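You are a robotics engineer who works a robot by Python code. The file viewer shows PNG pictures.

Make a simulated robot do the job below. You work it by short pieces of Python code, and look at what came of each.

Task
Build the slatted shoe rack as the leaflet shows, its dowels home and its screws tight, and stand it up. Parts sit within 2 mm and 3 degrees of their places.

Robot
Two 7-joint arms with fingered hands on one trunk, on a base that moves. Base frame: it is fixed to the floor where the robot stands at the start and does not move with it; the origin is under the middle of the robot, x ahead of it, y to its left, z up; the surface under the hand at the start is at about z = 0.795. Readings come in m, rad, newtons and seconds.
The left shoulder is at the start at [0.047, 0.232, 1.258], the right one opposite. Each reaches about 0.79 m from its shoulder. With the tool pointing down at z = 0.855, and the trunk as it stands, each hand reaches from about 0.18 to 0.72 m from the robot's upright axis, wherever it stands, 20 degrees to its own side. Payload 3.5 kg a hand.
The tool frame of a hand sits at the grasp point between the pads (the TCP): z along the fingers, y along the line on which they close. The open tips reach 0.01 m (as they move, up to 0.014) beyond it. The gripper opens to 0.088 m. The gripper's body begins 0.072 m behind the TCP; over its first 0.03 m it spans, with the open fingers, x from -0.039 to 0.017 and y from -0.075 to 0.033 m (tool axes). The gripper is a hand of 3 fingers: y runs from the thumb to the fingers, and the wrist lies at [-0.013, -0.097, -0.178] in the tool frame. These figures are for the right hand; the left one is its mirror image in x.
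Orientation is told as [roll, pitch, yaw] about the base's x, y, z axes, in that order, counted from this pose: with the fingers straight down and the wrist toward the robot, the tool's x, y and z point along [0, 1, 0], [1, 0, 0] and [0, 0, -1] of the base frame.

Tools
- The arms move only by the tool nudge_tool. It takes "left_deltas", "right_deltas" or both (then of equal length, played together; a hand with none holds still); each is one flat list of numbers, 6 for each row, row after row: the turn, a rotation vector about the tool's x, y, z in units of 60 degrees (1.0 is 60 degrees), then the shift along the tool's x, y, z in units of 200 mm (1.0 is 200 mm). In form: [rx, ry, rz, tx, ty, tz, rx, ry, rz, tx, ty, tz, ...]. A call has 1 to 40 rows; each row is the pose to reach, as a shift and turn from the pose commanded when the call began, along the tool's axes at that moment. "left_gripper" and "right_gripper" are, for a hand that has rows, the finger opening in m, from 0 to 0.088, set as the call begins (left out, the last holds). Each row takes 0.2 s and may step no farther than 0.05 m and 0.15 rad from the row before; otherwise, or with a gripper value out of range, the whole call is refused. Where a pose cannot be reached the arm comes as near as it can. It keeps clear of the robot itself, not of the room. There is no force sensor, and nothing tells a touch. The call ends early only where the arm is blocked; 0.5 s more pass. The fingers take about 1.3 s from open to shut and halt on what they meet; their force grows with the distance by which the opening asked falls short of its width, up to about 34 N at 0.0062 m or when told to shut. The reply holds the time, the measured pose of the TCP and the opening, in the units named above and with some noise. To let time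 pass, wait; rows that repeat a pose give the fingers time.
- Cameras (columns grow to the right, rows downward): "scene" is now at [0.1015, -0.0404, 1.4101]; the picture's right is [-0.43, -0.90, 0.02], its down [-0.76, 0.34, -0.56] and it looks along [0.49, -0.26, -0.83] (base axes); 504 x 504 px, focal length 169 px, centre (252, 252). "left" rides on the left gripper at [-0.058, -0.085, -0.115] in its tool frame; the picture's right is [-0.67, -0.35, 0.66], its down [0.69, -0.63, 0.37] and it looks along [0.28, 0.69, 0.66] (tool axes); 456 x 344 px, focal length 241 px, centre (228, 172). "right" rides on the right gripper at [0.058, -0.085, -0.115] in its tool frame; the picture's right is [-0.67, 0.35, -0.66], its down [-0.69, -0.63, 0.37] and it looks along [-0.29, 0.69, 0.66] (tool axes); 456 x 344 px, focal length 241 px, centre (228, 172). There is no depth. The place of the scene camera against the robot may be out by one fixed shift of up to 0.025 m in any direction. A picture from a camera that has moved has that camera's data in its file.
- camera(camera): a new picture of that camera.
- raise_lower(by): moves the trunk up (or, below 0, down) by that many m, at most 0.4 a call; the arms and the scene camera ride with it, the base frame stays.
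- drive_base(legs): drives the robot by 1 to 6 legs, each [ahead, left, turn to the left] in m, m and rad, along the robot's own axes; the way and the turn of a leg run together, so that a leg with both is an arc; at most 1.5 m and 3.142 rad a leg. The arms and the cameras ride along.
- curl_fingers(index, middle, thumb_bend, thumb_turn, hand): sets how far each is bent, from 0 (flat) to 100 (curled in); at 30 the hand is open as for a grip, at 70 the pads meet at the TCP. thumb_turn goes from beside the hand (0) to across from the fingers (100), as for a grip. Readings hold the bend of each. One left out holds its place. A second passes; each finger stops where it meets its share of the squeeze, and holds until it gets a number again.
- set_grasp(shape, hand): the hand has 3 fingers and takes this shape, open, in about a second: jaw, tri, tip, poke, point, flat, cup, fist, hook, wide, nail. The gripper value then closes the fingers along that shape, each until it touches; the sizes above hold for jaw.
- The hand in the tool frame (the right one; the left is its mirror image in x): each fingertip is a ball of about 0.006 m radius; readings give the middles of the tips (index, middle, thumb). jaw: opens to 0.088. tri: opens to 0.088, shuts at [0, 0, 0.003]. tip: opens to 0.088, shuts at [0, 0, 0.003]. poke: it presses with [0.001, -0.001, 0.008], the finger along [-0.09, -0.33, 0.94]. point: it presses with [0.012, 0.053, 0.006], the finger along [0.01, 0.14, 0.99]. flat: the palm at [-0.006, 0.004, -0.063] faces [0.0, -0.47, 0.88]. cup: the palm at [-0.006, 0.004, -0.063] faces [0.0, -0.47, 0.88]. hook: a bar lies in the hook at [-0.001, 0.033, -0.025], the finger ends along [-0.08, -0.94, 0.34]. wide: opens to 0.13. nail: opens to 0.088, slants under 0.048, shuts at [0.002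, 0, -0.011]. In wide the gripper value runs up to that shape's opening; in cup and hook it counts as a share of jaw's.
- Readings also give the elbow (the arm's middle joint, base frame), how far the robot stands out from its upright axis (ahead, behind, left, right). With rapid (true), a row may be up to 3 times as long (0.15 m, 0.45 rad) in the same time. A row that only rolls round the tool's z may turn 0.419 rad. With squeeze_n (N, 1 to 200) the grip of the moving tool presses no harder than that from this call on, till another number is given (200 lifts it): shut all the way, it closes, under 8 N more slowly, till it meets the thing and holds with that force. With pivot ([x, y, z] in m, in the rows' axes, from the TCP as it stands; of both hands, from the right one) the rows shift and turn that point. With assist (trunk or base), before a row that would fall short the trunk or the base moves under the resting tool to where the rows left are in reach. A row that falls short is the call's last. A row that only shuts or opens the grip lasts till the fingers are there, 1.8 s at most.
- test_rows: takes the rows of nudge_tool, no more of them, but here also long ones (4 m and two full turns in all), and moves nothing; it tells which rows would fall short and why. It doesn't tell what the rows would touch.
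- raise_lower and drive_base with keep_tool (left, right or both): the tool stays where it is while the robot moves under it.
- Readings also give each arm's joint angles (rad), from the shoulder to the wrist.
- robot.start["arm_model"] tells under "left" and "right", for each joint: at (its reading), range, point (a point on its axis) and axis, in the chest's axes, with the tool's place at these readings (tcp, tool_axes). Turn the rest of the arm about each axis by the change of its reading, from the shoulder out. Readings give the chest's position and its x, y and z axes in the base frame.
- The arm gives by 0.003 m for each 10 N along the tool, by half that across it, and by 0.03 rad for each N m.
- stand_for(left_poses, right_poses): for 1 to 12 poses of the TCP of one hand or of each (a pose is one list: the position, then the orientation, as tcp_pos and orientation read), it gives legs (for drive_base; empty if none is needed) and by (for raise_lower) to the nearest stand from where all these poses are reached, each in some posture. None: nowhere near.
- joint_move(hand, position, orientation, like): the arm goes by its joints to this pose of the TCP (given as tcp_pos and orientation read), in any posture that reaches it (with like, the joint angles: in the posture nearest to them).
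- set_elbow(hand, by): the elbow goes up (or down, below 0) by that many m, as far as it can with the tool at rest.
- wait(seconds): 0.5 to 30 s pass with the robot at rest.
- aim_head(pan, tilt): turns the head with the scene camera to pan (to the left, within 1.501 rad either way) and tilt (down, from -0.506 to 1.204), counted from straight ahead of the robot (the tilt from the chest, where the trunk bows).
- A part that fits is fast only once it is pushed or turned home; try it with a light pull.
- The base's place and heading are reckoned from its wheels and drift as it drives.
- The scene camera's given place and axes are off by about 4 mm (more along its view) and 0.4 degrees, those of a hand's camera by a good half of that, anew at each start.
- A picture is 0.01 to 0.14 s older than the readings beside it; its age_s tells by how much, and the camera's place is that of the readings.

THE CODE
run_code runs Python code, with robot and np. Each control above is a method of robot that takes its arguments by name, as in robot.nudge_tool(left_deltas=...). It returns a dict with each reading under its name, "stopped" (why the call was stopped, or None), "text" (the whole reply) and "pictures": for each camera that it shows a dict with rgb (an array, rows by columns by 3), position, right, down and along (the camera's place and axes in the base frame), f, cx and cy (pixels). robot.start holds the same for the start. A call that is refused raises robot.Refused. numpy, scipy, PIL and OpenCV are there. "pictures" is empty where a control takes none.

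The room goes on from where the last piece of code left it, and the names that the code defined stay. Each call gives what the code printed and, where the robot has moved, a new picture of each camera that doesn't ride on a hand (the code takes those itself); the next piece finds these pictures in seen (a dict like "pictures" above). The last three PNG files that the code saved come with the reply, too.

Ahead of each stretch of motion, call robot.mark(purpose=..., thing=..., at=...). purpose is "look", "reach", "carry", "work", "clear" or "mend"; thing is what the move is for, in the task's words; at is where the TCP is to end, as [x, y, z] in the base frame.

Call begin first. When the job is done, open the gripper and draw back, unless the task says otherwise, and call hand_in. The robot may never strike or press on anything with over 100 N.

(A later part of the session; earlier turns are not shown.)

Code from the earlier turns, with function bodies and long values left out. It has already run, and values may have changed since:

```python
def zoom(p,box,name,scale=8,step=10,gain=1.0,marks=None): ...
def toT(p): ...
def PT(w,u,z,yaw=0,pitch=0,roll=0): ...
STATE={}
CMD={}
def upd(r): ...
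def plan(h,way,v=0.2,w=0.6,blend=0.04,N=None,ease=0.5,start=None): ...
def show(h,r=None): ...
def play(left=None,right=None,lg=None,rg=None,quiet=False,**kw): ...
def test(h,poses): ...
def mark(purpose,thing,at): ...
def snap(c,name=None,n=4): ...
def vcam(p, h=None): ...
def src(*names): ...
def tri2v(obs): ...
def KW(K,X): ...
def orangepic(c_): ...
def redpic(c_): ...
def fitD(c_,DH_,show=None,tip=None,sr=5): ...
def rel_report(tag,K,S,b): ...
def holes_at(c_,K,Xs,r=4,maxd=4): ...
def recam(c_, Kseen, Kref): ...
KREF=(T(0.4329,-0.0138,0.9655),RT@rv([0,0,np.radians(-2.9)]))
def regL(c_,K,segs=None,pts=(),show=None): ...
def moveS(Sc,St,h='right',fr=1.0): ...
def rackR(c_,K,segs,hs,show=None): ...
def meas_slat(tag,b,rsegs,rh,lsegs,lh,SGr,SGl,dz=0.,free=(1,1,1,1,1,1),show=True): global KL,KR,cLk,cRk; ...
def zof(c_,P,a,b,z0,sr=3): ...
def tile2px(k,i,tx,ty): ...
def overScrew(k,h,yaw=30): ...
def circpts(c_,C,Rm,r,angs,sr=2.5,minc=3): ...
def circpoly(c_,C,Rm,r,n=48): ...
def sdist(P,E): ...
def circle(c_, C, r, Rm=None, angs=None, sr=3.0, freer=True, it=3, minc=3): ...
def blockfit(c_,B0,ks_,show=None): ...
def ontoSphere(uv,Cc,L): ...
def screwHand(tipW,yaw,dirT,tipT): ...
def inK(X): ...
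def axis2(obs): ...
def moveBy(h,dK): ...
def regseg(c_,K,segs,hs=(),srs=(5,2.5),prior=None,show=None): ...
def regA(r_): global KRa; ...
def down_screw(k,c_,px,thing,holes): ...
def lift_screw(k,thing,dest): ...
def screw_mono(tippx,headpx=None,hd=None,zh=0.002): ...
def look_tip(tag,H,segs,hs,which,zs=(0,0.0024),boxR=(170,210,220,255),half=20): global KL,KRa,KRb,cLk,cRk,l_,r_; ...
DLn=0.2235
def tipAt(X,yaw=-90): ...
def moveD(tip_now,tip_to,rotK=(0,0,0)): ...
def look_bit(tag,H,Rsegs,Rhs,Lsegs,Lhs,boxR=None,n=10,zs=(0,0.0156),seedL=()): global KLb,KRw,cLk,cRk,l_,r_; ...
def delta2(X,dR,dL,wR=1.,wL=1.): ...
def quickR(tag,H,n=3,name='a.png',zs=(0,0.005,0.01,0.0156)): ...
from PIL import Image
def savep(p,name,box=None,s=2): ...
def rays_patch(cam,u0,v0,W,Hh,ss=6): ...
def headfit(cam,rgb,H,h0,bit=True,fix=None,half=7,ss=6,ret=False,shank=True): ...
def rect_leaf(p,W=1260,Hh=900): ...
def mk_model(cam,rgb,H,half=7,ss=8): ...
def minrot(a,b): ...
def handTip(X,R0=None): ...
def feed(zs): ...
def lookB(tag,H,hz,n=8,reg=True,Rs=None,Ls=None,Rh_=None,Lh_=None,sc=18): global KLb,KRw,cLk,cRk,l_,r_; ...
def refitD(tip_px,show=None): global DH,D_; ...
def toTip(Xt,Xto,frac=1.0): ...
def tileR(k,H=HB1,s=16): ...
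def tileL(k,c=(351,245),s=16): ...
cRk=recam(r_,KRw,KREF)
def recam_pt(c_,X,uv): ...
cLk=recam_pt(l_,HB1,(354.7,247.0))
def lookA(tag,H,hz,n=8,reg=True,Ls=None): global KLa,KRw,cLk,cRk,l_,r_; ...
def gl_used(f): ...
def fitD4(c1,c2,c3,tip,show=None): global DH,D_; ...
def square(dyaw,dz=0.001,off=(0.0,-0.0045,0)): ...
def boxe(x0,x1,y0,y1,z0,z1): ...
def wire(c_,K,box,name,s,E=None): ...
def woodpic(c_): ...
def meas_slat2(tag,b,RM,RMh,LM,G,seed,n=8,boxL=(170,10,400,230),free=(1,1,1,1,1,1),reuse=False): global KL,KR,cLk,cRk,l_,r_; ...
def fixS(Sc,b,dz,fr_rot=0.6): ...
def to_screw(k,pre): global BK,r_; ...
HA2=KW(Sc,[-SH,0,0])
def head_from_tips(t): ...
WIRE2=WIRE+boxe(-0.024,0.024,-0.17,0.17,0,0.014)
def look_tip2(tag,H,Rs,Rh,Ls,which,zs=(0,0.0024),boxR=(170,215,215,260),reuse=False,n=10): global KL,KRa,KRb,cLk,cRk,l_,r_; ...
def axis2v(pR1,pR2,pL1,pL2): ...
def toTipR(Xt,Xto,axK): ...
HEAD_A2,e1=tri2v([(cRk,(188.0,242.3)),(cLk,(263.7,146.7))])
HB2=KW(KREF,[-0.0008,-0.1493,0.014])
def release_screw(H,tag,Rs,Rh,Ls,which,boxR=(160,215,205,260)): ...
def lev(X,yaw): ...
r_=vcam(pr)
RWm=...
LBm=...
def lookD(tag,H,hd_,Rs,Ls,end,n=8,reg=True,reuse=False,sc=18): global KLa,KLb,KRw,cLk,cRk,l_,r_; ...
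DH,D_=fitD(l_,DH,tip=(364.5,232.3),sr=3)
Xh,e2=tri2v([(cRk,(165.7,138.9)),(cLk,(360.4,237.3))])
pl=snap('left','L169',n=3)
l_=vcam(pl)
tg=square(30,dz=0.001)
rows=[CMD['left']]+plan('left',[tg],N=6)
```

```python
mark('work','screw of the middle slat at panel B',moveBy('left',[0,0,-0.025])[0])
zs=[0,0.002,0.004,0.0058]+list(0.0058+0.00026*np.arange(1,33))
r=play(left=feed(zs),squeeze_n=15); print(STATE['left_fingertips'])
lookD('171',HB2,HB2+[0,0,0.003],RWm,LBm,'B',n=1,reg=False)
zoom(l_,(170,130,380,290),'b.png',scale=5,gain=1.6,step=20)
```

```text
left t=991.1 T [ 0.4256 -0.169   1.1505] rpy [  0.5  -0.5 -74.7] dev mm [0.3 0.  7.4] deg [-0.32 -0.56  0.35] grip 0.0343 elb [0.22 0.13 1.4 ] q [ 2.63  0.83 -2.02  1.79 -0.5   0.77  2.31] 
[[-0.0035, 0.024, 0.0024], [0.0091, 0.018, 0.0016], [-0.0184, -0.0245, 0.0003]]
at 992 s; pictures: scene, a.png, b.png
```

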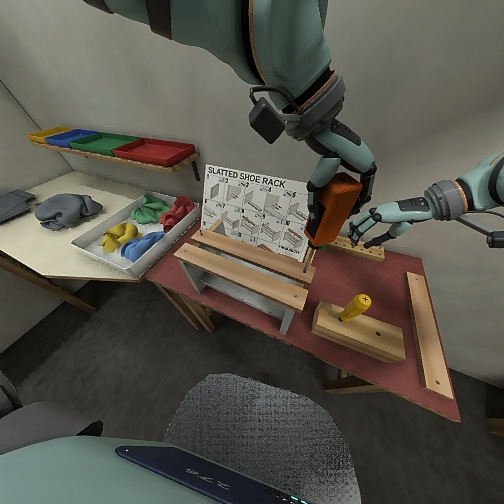

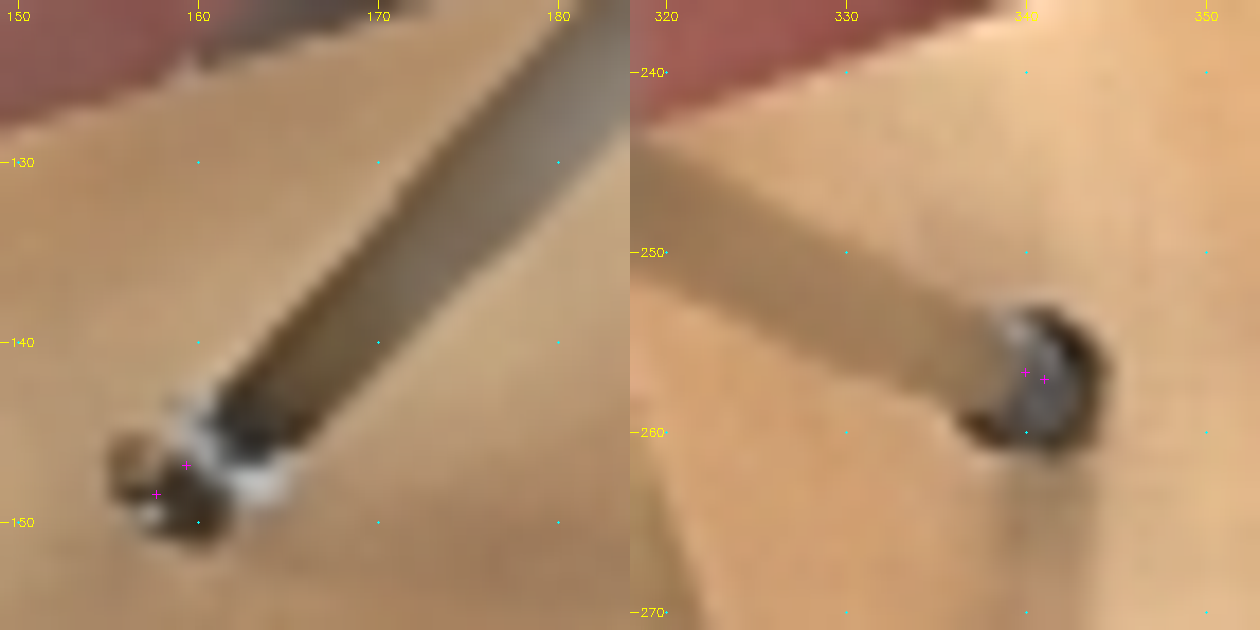

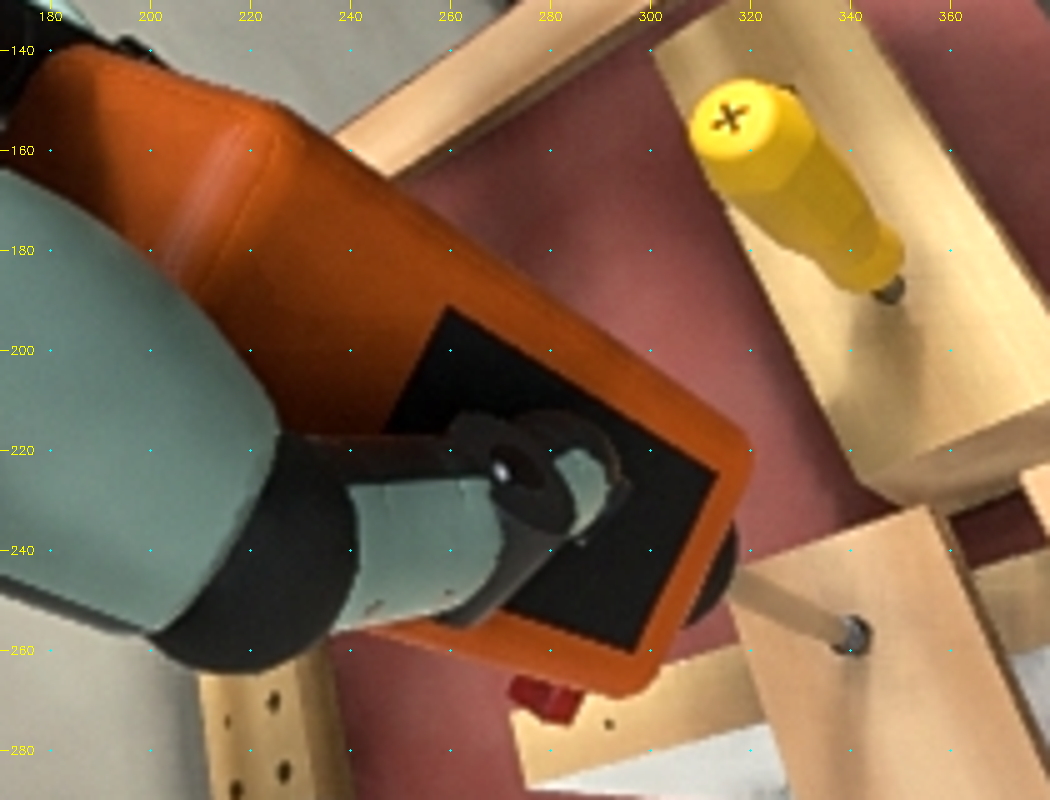

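```python
def feed2(zs,dx,nx=5):
    p_,R_=CMD['left']; ex=R_[:,0]*[1,1,0]
    return [(p_+ex*dx*min(1,(i+1)/nx)-[0,0,z],R_) for i,z in enumerate(zs)]
zs=[0.001,0.002,0.003]+list(0.003+0.00022*np.arange(1,23))
r=play(left=feed2(zs,0.0055),squeeze_n=20); print(STATE['left_fingertips'])
lookD('172',HB2,HB2+[0,0,0.003],RWm,LBm,'B',n=1,reg=False)
zoom(l_,(170,130,380,290),'b.png',scale=5,gain=1.6,step=20)
```

```text
left t=999.8 T [ 0.4305 -0.1672  1.1438] rpy [  0.1  -0.4 -74.4] dev mm [-0.1  0.4  8.6] deg [-0.37 -0.16  0.63] grip 0.0328 elb [0.23 0.14 1.4 ] q [ 2.61  0.83 -2.02  1.78 -0.5   0.77  2.3 ] 
[[-0.0054, 0.0237, 0.0037], [0.0084, 0.0184, 0.0019], [-0.0165, -0.0243, 0.001]]
at 1001 s; pictures: scene, a.png, b.png
```

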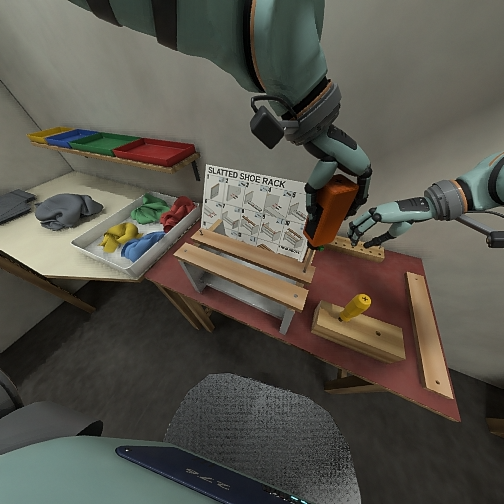

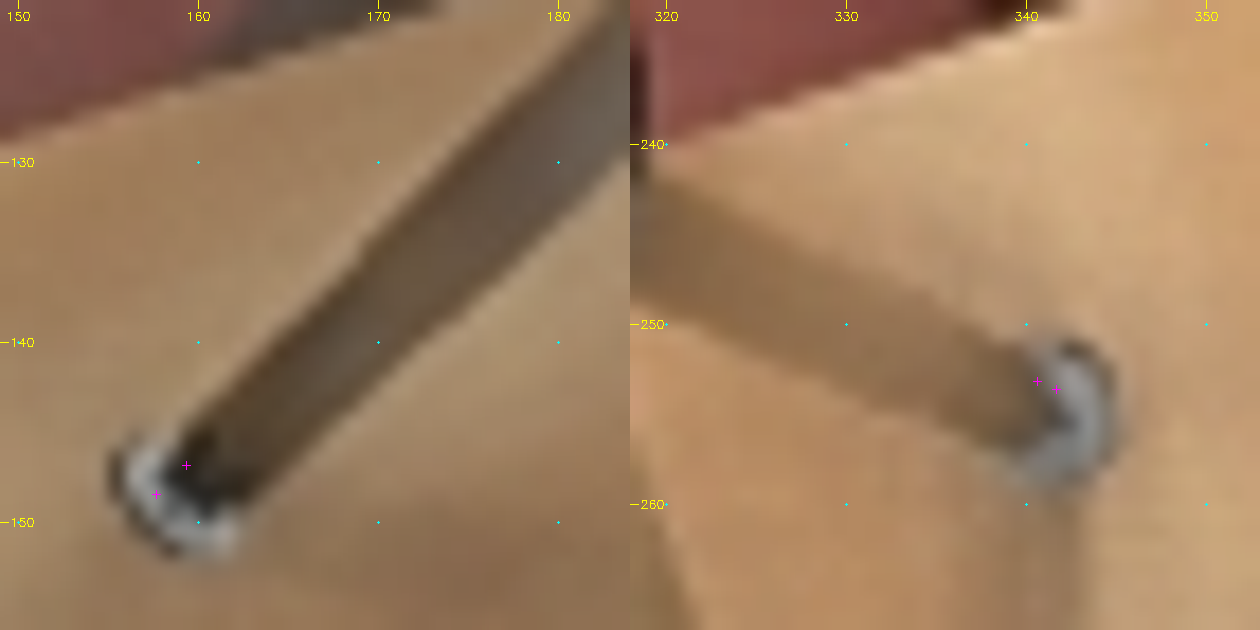

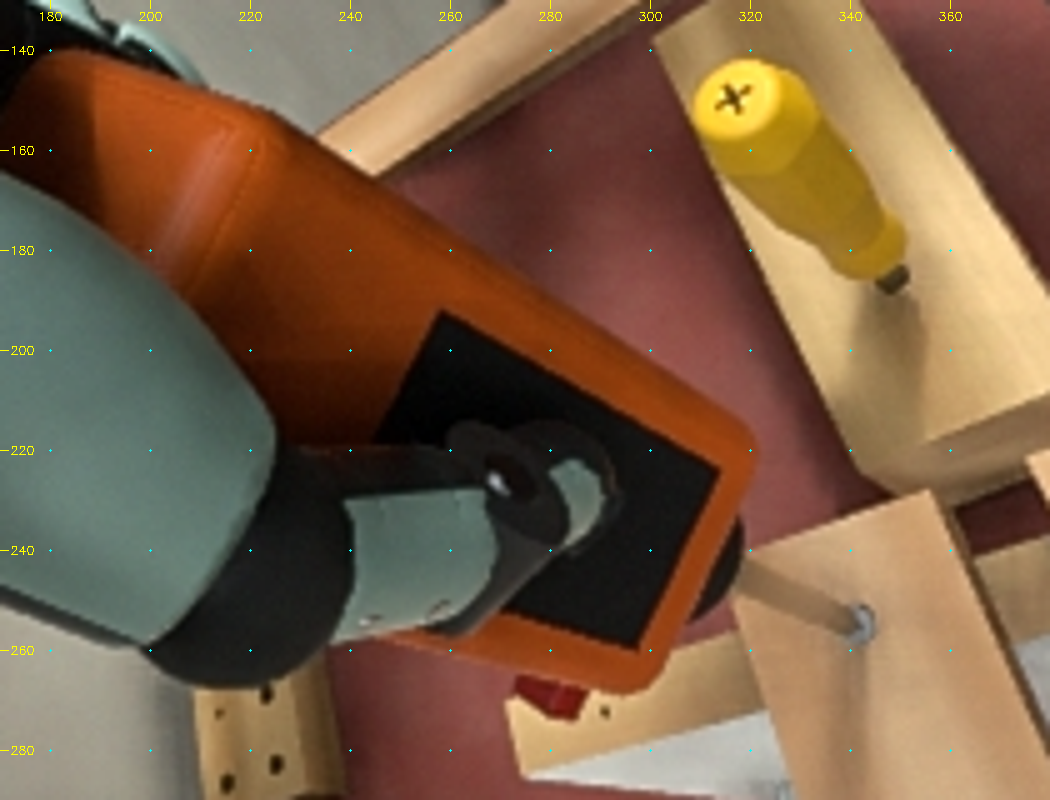

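```python
zs=[0.002,0.004,0.005,0.0056,0.006]+[0.006]*4
r=play(left=feed(zs),squeeze_n=23); print(STATE['left_fingertips'])
def watch_still(tag,H,cL,k=2,dt=0.7):
    snap('right','R%s_0'%tag,n=2); snap('left','L%s_0'%tag,n=2)
    for i in range(1,k+1):
        r=robot.wait(seconds=dt); upd(r); show('left'); snap('right','R%s_%d'%(tag,i),n=3); snap('left','L%s_%d'%(tag,i),n=3)
    Image.fromarray(np.vstack([np.hstack([tileR('R%s_%d'%(tag,i),H,s=20) for i in range(k+1)]),np.hstack([tileL('L%s_%d'%(tag,i),cL,s=20) for i in range(k+1)])])).save('a.png')
watch_still('173',HB2,(341,255))
```

```text
left t=1004.0 T [ 0.4292 -0.1676  1.1418] rpy [  0.1  -0.5 -74. ] dev mm [-1.5  0.  12.6] deg [-0.47 -0.25  0.98] grip 0.0325 elb [0.23 0.14 1.39] q [ 2.61  0.82 -2.03  1.79 -0.5   0.75  2.31] 
[[-0.0062, 0.0237, 0.0045], [0.009, 0.0175, 0.0015], [-0.0179, -0.0236, 0.001]]
left t=1004.9 T [ 0.429  -0.1675  1.1415] rpy [  0.1  -0.5 -74. ] dev mm [-1.6  0.2 12.3] deg [-0.41 -0.23  1.04] grip 0.0325 elb [0.23 0.14 1.4 ] q [ 2.61  0.82 -2.03  1.79 -0.5   0.75  2.31] 
left t=1006.2 T [ 0.429  -0.1667  1.1408] rpy [  0.   -0.5 -74. ] dev mm [-1.7  1.  11.6] deg [-0.44 -0.12  1.04] grip 0.0325 elb [0.23 0.14 1.39] q [ 2.61  0.82 -2.03  1.79 -0.5   0.75  2.31]
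at 1007 s; pictures: scene, a.png
```

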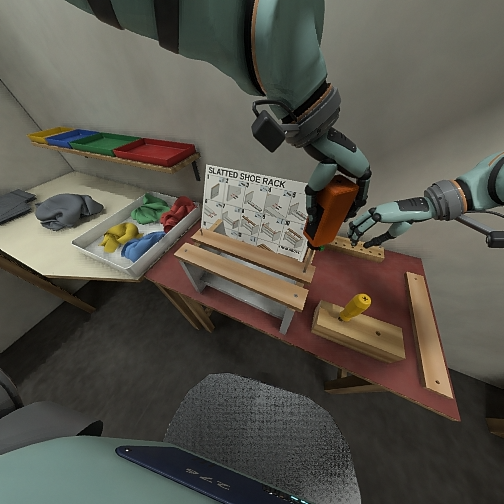

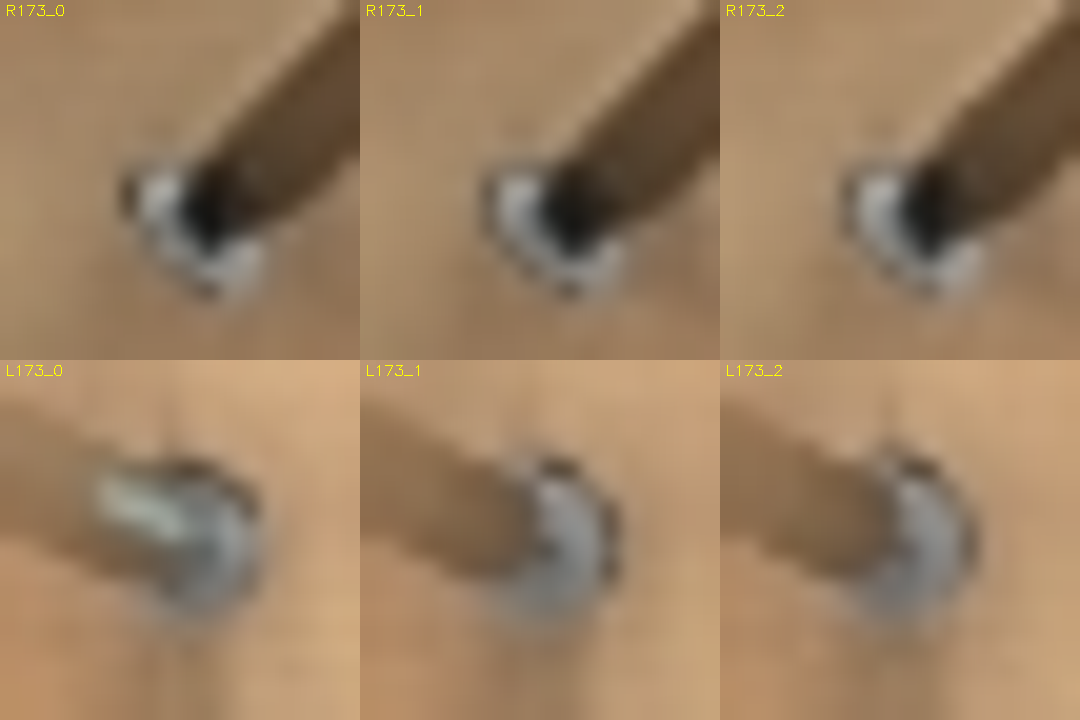

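```python
r=play(left=feed([0.001,0.002,0.002,0.002])); print(STATE['left_fingertips'])
watch_still('174',HB2,(341,255),k=1,dt=0.8)
```

```text
left t=1007.6 T [ 0.4285 -0.1664  1.1404] rpy [  0.2  -0.6 -73.8] dev mm [-2.2  1.3 13.2] deg [-0.51 -0.32  1.21] grip 0.0324 elb [0.22 0.14 1.4 ] q [ 2.61  0.82 -2.03  1.79 -0.5   0.74  2.32] 
[[-0.0062, 0.0237, 0.0045], [0.0073, 0.0168, 0.002], [-0.0179, -0.0236, 0.001]]
left t=1008.4 T [ 0.4288 -0.1672  1.1415] rpy [  0.2  -0.5 -73.8] dev mm [-1.8  0.4 14.3] deg [-0.4  -0.29  1.21] grip 0.0324 elb [0.22 0.14 1.4 ] q [ 2.61  0.82 -2.03  1.79 -0.49  0.74  2.32]
at 1008 s; pictures: scene, a.png
```

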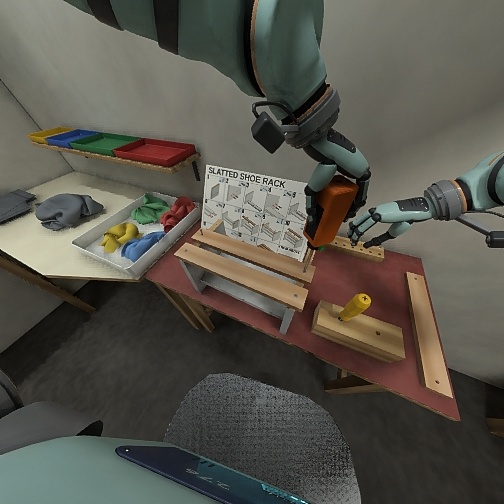

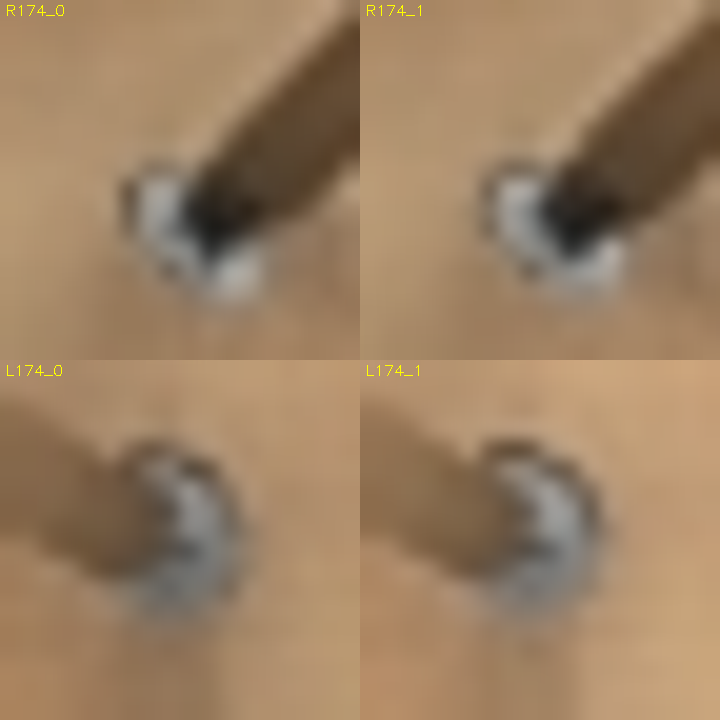

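```python
def lift_out(thing,dev=0.0135):
    mark('clear',thing,moveBy('left',[0,0,0.045])[0])
    play(left=plan('left',[moveBy('left',[0,0,dev])],N=3,ease=0.))
    play(left=[CMD['left']]+plan('left',[moveBy('left',[0,0,0.033])],N=4),squeeze_n=8); print(STATE['left_fingertips'])
lift_out('screw of the middle slat at panel B')
lookD('175',HB2,HB2+[0,0,0.03],RWm,LBm,'B',n=6,reg=False)
zoom(l_,(170,130,380,290),'b.png',scale=5,gain=1.6,step=20)
```

```text
left t=1009.5 T [ 0.4299 -0.1668  1.1444] rpy [ -0.1   0.  -74.7] dev mm [-0.7  0.9  3.7] deg [-0.03  0.11  0.35] grip 0.0315 elb [0.23 0.13 1.39] q [ 2.61  0.82 -2.02  1.78 -0.5   0.78  2.3 ] 
left t=1010.9 T [ 0.4311 -0.1667  1.1742] rpy [  0.1   0.1 -75.1] dev mm [0.4 1.  0.5] deg [ 0.13 -0.03 -0.11] grip 0.0349 elb [0.22 0.13 1.4 ] q [ 2.64  0.83 -2.    1.72 -0.51  0.88  2.26] 
[[-0.006, 0.024, 0.0043], [0.0074, 0.0198, 0.003], [-0.0092, -0.0268, 0.0022]]
at 1011 s; pictures: scene, a.png, b.png
```

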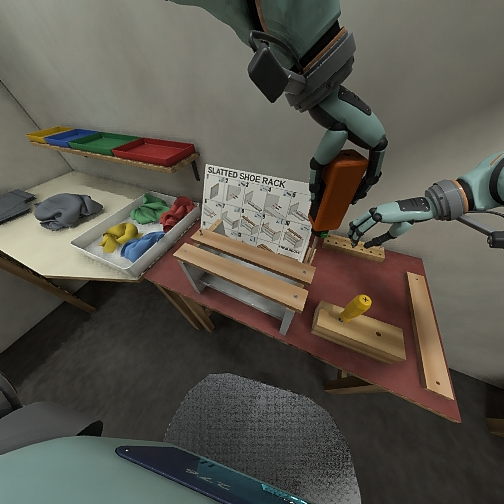

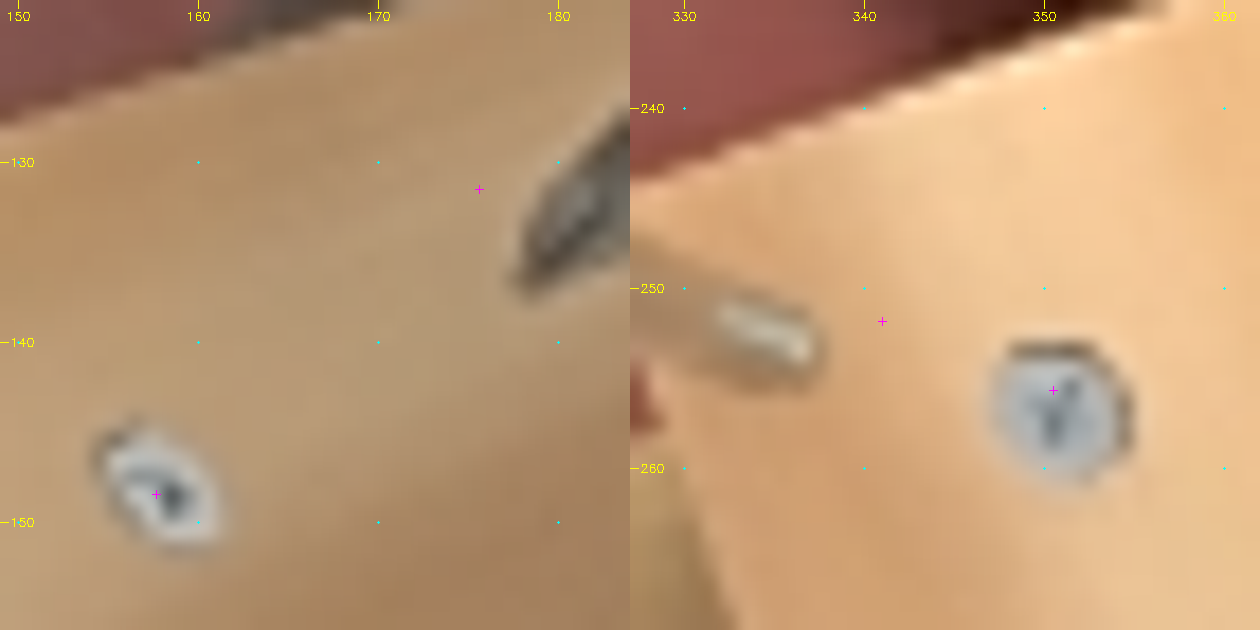

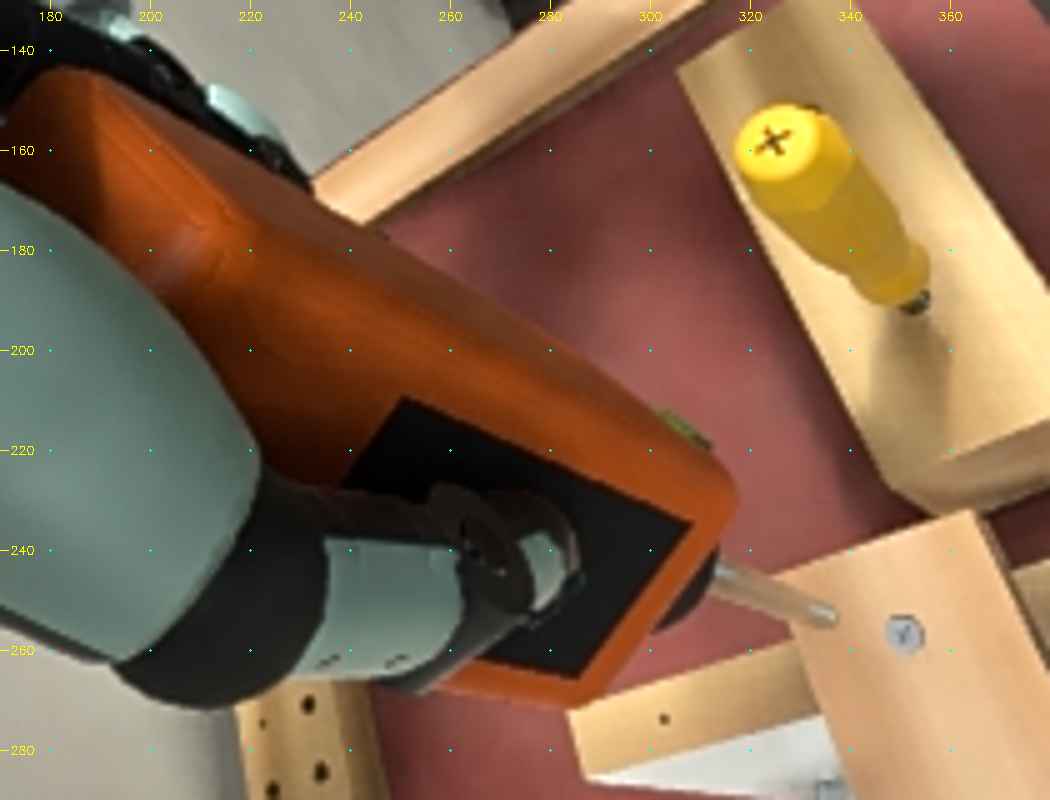

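```python
fitD4((250.8,209.2),(308.4,234.4),(285.6,265.6),(337.2,253.7))
Xt,e1=tri2v([(cRk,(177.7,137.0)),(cLk,(337.2,253.7))]); print(inK(Xt).round(4),e1)
tipH=l_['tool'][1].T@(Xt-l_['tool'][0]); print(tipH)
def rolled(X,yaw,roll,tH):
    Rm=PT(0,0,0,yaw,0,roll)[1]; return (X-Rm@tH,Rm)
tH=np.array([-0.012,tipH[1],tipH[2]])
wl=[rolled(KW(KREF,[0,-0.11,0.048]),-79,1,tipH),rolled(KW(KREF,[0.001,0.11,0.048]),-100,4,tH),rolled(HEAD_A2+[0,0,0.012],-100,4,tH)]
rows=plan('left',wl,v=0.15,blend=0.02); test('left',rows)
mark('carry','power driver to the screw of the middle slat at panel A',wl[-1][0])
r=play(left=rows,squeeze_n=9); print(STATE['left_fingertips'])
pr=snap('right','R176',n=8); pl=snap('left','L176',n=8); r_=vcam(pr); l_=vcam(pl)
wire(l_,KREF,(220,150,456,344),'b.png',5,E=WIRE2)
LAm=[([0.03,0.158,0],[0.09,0.158,0]),([0.03,0.14,0],[0.09,0.14,0]),([0.095,0.142,0],[0.095,0.156,0],5),([-0.05,0.158,-0.17],[0.09,0.158,-0.17]),([-0.092,0.10,0.014],[-0.092,0.165,0.014]),([-0.044,0.06,0.014],[-0.044,0.135,0.014]),([-0.088,0.17,0.014],[-0.048,0.17,0.014])]
KLa=(KREF[0]+[0,0,0.001],KREF[1])
lookD('176',HA2,HEAD_A2,RWm,LAm,'A',reuse=True)
```

```text
fit T [ 0.4289 -0.1634  1.2282] d mm [-0.1  0.1  0.1] deg [-0.02 -0.01  0.03] sd [0.34 0.42 0.61 0.14 0.13 0.22] | 0:4 0.03/0.04 0:6 0.01/0.22 0:10 0.05/0.14 1:10 -0.02/0.67 | pts [[-0.2, 0.3]]
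top in tool [-0.0012 -0.0037 -0.054 ] axis in tool [0.011 0.01  1.   ] twist 13.2 axis T [-0.014  0.007  1.   ] tip T [ 0.4321 -0.165   1.0047] px [337. 254.]
[ 0.0044 -0.1491  0.0418] [[-0.1, -0.1], [-0.1, 0.1]]
[-0.00051866 -0.0039058   0.16691299]
every row is in reach
left fingertips at the last pose, as now bent (base frame): [[0.445, -0.023, 1.169], [0.459, -0.026, 1.171], [0.465, 0.024, 1.171]]
left t=1014.4 T [0.4407 0.1305 1.1731] rpy [   3.8   -0.1 -100. ] dev mm [-1.6  0.5 -0.7] deg [-0.07  0.24  0.  ] grip 0.0353 elb [0.17 0.28 1.33] q [ 2.4   1.33 -2.07  1.44 -0.9   1.8   1.04] 
[[-0.0063, 0.0232, 0.0036], [0.0093, 0.0202, 0.0027], [-0.0092, -0.0268, 0.0022]]
fit T [ 0.4328 -0.0148  0.9644] d mm [-0. -0. -0.] deg [0.   0.02 0.02] sd [0.14 0.14 0.18 0.04 0.07 0.08] | 0:14 -0.01/0.06 0:14 -0.01/0.03 0:14 0.10/0.26 0:8 0.00/0.11 0:14 0.00/0.07 0:14 -0.10/0.05 0:14 -0.05/0.25 0:6 0.09/0.07 | pts []
fit T [ 0.4325 -0.0151  0.9688] d mm [0.1 0.  0. ] deg [-0.01 -0.05  0.02] sd [0.15 0.14 0.59 0.04 0.17 0.05] | 0:14 0.10/0.10 0:14 -0.10/0.22 0:5 -0.02/0.89 0:14 0.01/0.04 0:14 0.01/0.34 0:14 0.09/0.16 0:14 -0.00/0.05 | pts []
at 1014 s; pictures: scene, b.png, a.png
```

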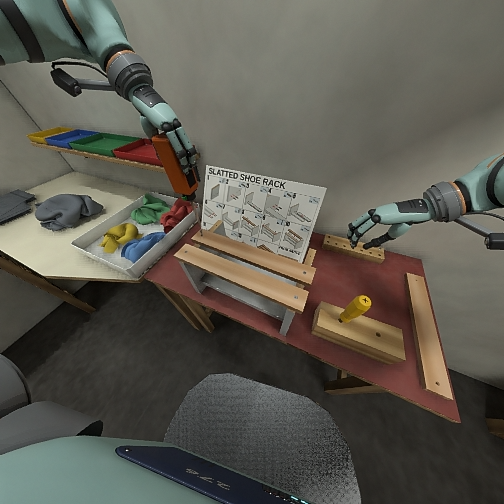

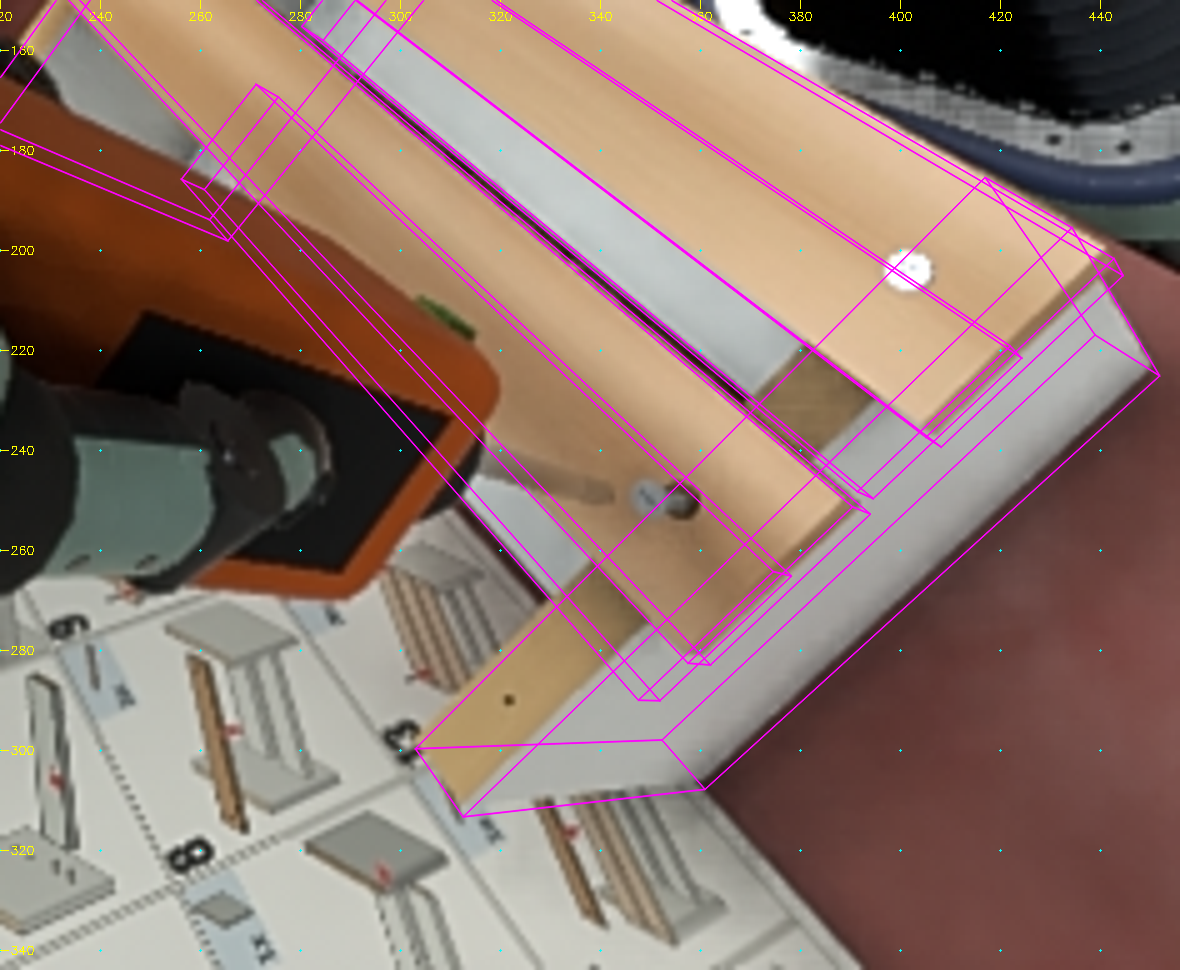

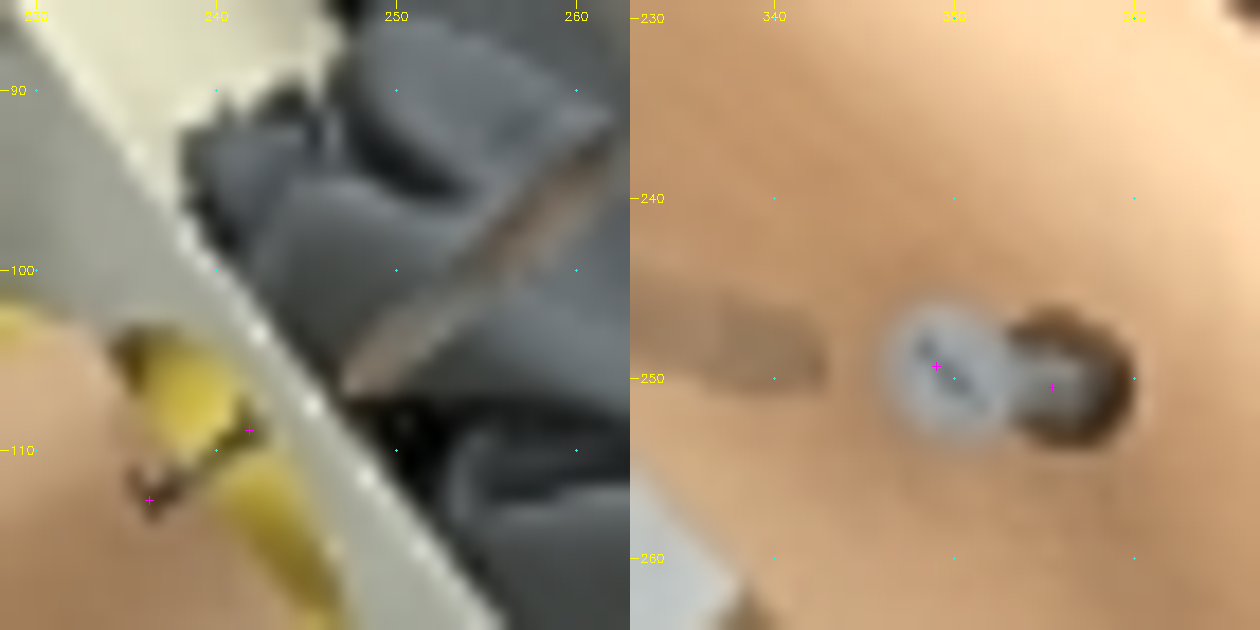

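```python
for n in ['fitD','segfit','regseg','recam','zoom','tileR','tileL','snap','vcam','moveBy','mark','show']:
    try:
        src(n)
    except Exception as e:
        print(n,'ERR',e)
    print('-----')
fitD4((248.6,212),(310,233.4),(288.4,264.4),(342.7,249.2),show='b.png')
Xt,e1=tri2v([(cRk,(247.0,106.7)),(cLk,(342.7,249.2))]); Xh,e2=tri2v([(cRk,(241.8,108.9)),(cLk,(349.9,249.6))])
print(toT(Xt),e1,toT(Xh),e2,toT(HEAD_A2),toT(HA2)); print(D_[1][:,2], toT(D_[0]-D_[1][:,2]*DLn))
```

```text
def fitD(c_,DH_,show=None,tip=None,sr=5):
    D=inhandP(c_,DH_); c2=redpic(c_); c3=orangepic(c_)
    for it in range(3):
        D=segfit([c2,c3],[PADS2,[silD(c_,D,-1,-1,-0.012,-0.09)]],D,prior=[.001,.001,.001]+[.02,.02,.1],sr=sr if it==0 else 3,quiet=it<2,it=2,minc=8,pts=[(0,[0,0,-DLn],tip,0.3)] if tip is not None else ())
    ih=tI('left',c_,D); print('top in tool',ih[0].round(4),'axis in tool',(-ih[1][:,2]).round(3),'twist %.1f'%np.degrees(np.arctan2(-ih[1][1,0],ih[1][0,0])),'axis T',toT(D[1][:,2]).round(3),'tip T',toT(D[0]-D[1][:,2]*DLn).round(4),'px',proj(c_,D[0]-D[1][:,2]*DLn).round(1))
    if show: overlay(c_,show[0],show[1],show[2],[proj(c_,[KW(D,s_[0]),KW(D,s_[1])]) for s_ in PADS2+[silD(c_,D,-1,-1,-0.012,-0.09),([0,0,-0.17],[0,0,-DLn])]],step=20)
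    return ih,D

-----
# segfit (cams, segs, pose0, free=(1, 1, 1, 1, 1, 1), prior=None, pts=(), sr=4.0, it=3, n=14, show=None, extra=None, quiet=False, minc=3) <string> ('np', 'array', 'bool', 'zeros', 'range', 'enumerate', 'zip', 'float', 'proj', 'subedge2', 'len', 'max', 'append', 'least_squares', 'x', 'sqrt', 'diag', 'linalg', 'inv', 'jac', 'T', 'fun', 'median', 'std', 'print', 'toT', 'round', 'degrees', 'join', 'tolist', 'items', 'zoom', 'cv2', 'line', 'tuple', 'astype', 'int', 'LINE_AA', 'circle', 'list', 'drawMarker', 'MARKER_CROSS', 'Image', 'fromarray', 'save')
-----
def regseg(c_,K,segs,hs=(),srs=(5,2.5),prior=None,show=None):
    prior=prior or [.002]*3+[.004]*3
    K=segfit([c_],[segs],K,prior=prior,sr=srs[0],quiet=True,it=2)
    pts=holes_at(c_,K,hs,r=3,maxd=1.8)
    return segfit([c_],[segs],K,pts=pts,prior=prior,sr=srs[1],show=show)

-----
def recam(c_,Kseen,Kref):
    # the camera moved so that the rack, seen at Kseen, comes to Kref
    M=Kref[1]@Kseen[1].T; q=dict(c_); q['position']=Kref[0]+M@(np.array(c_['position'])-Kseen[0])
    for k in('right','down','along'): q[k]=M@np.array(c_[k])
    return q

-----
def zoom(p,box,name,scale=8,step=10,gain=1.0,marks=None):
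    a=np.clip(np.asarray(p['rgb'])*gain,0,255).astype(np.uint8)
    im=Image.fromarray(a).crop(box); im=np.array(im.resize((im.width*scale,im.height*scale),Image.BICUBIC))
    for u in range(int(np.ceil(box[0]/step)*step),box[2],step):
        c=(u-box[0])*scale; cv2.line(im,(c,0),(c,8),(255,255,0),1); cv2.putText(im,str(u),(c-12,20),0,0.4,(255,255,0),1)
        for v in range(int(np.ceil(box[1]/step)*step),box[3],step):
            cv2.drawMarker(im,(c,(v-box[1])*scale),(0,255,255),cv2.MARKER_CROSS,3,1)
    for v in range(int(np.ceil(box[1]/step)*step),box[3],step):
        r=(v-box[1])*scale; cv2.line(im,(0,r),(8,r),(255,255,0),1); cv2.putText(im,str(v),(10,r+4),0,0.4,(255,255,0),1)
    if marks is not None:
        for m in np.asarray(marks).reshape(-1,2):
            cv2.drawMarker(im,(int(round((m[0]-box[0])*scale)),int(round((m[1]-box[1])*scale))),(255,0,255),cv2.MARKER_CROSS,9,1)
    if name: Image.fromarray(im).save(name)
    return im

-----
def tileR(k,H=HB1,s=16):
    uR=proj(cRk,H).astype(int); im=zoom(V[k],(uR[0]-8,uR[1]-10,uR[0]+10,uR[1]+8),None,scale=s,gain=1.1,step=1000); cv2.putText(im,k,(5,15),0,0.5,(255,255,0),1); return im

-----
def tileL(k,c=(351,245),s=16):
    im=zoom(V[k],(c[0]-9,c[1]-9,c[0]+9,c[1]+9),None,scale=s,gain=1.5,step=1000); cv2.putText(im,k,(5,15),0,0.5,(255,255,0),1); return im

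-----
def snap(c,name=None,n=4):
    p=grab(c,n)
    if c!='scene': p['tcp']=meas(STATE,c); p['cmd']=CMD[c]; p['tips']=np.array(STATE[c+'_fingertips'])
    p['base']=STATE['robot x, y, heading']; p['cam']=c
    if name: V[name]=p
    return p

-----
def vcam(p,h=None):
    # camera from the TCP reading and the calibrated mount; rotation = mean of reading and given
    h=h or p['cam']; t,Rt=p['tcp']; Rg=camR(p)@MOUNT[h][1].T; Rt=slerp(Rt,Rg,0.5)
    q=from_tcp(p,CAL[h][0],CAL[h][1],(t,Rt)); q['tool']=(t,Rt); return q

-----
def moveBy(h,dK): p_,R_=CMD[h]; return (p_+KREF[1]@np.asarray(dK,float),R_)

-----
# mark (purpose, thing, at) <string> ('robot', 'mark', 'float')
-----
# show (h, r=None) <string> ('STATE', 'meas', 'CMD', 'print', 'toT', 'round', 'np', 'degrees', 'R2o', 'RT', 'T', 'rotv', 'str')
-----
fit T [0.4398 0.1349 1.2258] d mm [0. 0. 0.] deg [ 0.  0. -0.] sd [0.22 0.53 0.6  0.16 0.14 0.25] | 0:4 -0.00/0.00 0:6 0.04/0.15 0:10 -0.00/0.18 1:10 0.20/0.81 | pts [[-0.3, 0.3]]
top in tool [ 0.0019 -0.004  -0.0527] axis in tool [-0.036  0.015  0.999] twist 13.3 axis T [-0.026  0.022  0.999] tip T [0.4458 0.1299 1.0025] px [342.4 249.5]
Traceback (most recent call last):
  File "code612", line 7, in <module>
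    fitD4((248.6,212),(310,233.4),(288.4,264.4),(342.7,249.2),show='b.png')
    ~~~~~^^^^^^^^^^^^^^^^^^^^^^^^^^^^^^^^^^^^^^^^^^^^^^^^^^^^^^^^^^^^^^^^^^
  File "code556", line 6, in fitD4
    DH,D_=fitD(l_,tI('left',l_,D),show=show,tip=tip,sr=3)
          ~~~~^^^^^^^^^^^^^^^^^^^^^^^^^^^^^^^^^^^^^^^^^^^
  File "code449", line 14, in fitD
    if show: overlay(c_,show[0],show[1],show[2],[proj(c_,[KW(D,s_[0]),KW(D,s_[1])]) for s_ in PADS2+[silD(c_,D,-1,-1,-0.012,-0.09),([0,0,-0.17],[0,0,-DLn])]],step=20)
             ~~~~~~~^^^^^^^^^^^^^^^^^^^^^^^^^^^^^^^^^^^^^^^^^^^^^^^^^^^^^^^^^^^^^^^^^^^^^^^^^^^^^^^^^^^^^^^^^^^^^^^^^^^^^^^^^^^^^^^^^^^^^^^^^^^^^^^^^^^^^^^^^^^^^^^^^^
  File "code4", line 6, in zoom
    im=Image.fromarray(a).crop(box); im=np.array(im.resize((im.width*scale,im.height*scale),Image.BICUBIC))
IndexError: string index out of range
at 1014 s; pictures: none, as the robot has not moved
```

```python
fitD4((248.6,212),(310,233.4),(288.4,264.4),(342.7,249.2),show=((200,150,400,320),'b.png',5))
Xt,e1=tri2v([(cRk,(247.0,106.7)),(cLk,(342.7,249.2))]); Xh,e2=tri2v([(cRk,(241.8,108.9)),(cLk,(349.9,249.6))])
print(toT(Xt),e1,toT(Xh),e2,toT(HEAD_A2),toT(HA2)); print(toT(D_[1][:,2]), toT(D_[0]-D_[1][:,2]*DLn))
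lookD('176',HA2,HEAD_A2,RWm,LAm,'A',reuse=True,reg=False)
```

```text
fit T [0.4398 0.1349 1.2258] d mm [0. 0. 0.] deg [ 0.  0. -0.] sd [0.22 0.53 0.6  0.16 0.14 0.25] | 0:4 -0.00/0.00 0:6 0.04/0.15 0:10 -0.00/0.18 1:10 0.20/0.81 | pts [[-0.3, 0.3]]
top in tool [ 0.0019 -0.004  -0.0527] axis in tool [-0.036  0.015  0.999] twist 13.3 axis T [-0.026  0.022  0.999] tip T [0.4458 0.1299 1.0025] px [342.4 249.5]
[0.44548063 0.13316774 1.00617835] [[-0.2, -0.2], [-0.3, 0.3]] [0.44236323 0.13471637 0.99420283] [[-0.0, -0.0], [-0.1, 0.1]] [0.44261039 0.1339679  0.99449899] [0.44129777 0.1347879  0.9795    ]
[-0.02645136  0.02236982  0.99939978] [0.44576024 0.12985954 1.00248178]
at 1014 s; pictures: b.png, a.png
```

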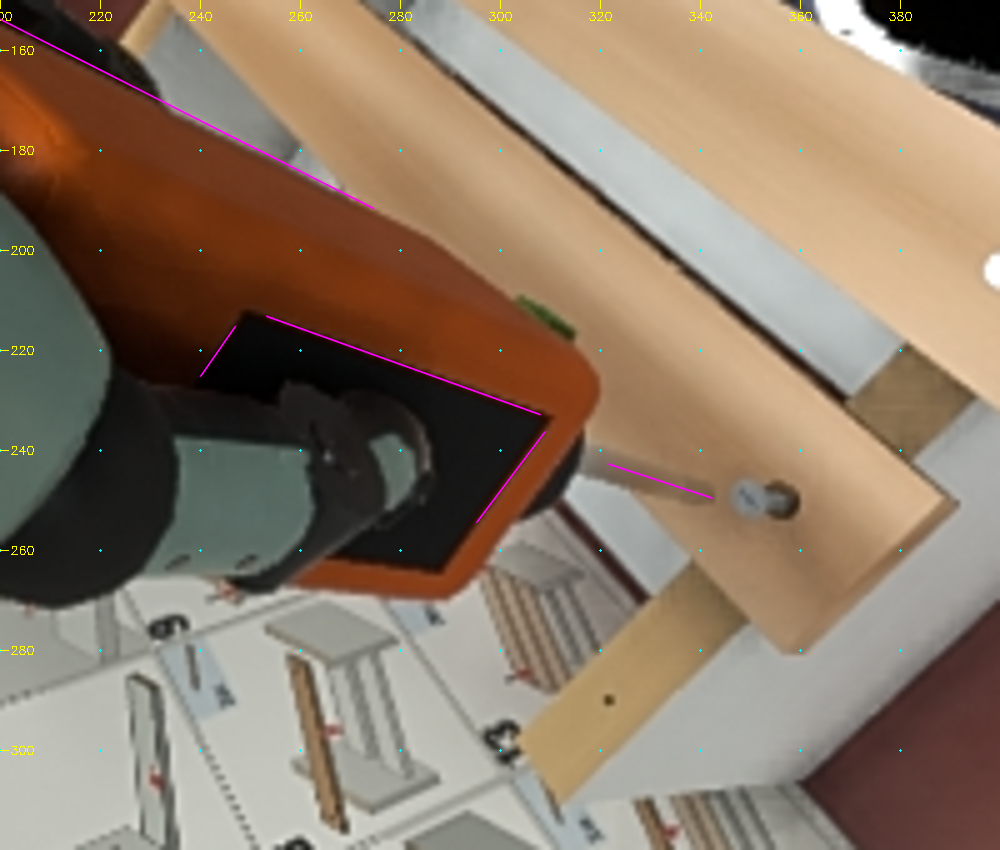

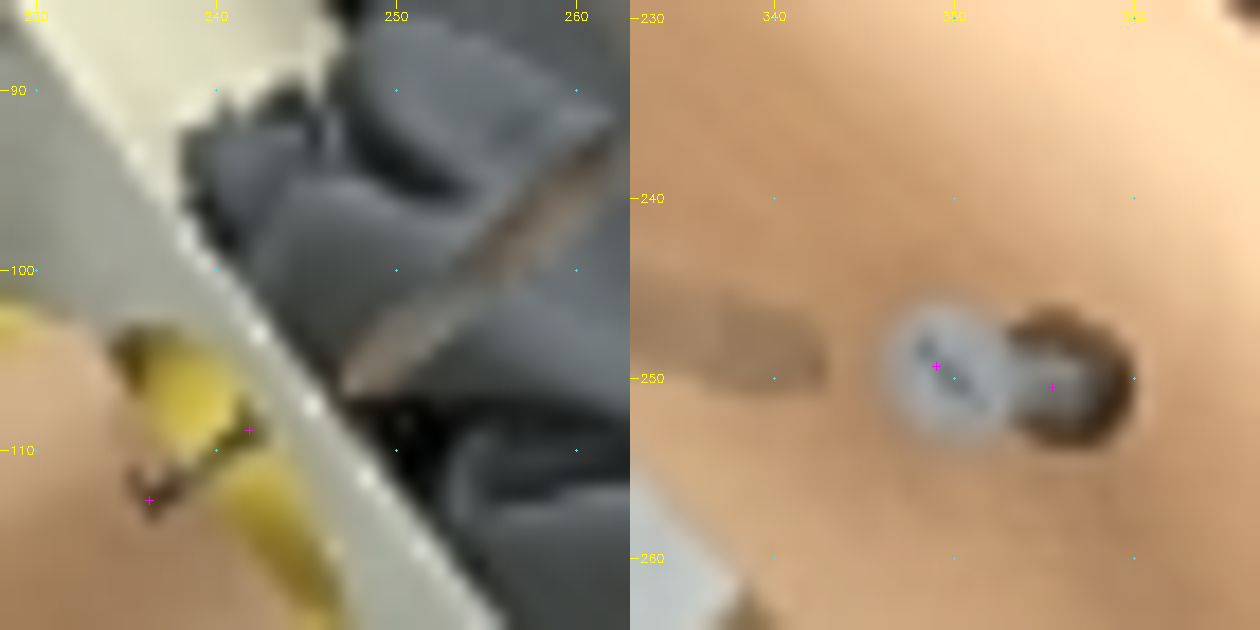

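```python
HEAD_A2=Xh.copy()
tg=toTip(Xt,Xh+[0,0,0.003],frac=1)
print(toT(tg[0]),toT(CMD['left'][0]))
mark('work','middle slat screw at side A',tg[0])
play(left=plan('left',[tg],N=4))
show('left')
lookD('177',HA2,HEAD_A2,RWm,LAm,'A')
```

```text
[0.44357244 0.12786241 1.16478222] [0.44225468 0.13006457 1.17384246]
left t=1015.5 T [0.4434 0.1278 1.1645] rpy [   2.5    1.  -100.1] dev mm [-0.2 -0.  -0.3] deg [-0.06 -0.17 -0.1 ] grip 0.0353 elb [0.18 0.27 1.33] q [ 2.39  1.31 -2.08  1.45 -0.9   1.78  1.06] 
left t=1015.5 T [0.4434 0.1278 1.1645] rpy [   2.5    1.  -100.1] dev mm [-0.2 -0.  -0.3] deg [-0.06 -0.17 -0.1 ] grip 0.0353 elb [0.18 0.27 1.33] q [ 2.39  1.31 -2.08  1.45 -0.9   1.78  1.06] 
fit T [ 0.4327 -0.0147  0.9645] d mm [-0.   0.  -0.1] deg [-0.02 -0.01  0.01] sd [0.14 0.14 0.18 0.04 0.07 0.08] | 0:14 0.04/0.12 0:14 -0.00/0.04 0:14 0.06/0.13 0:8 0.00/0.10 0:14 0.08/0.05 0:14 -0.11/0.05 0:14 -0.05/0.24 0:6 0.12/0.07 | pts []
fit T [ 0.434  -0.0148  0.9685] d mm [ 0.  -0.  -0.1] deg [-0.   -0.03  0.01] sd [0.15 0.13 0.58 0.04 0.16 0.05] | 0:14 0.10/0.08 0:14 -0.10/0.17 0:5 -0.10/0.86 0:14 -0.00/0.05 0:14 0.05/0.36 0:14 0.10/0.21 0:14 -0.04/0.05 | pts []
at 1016 s; pictures: scene, a.png
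```

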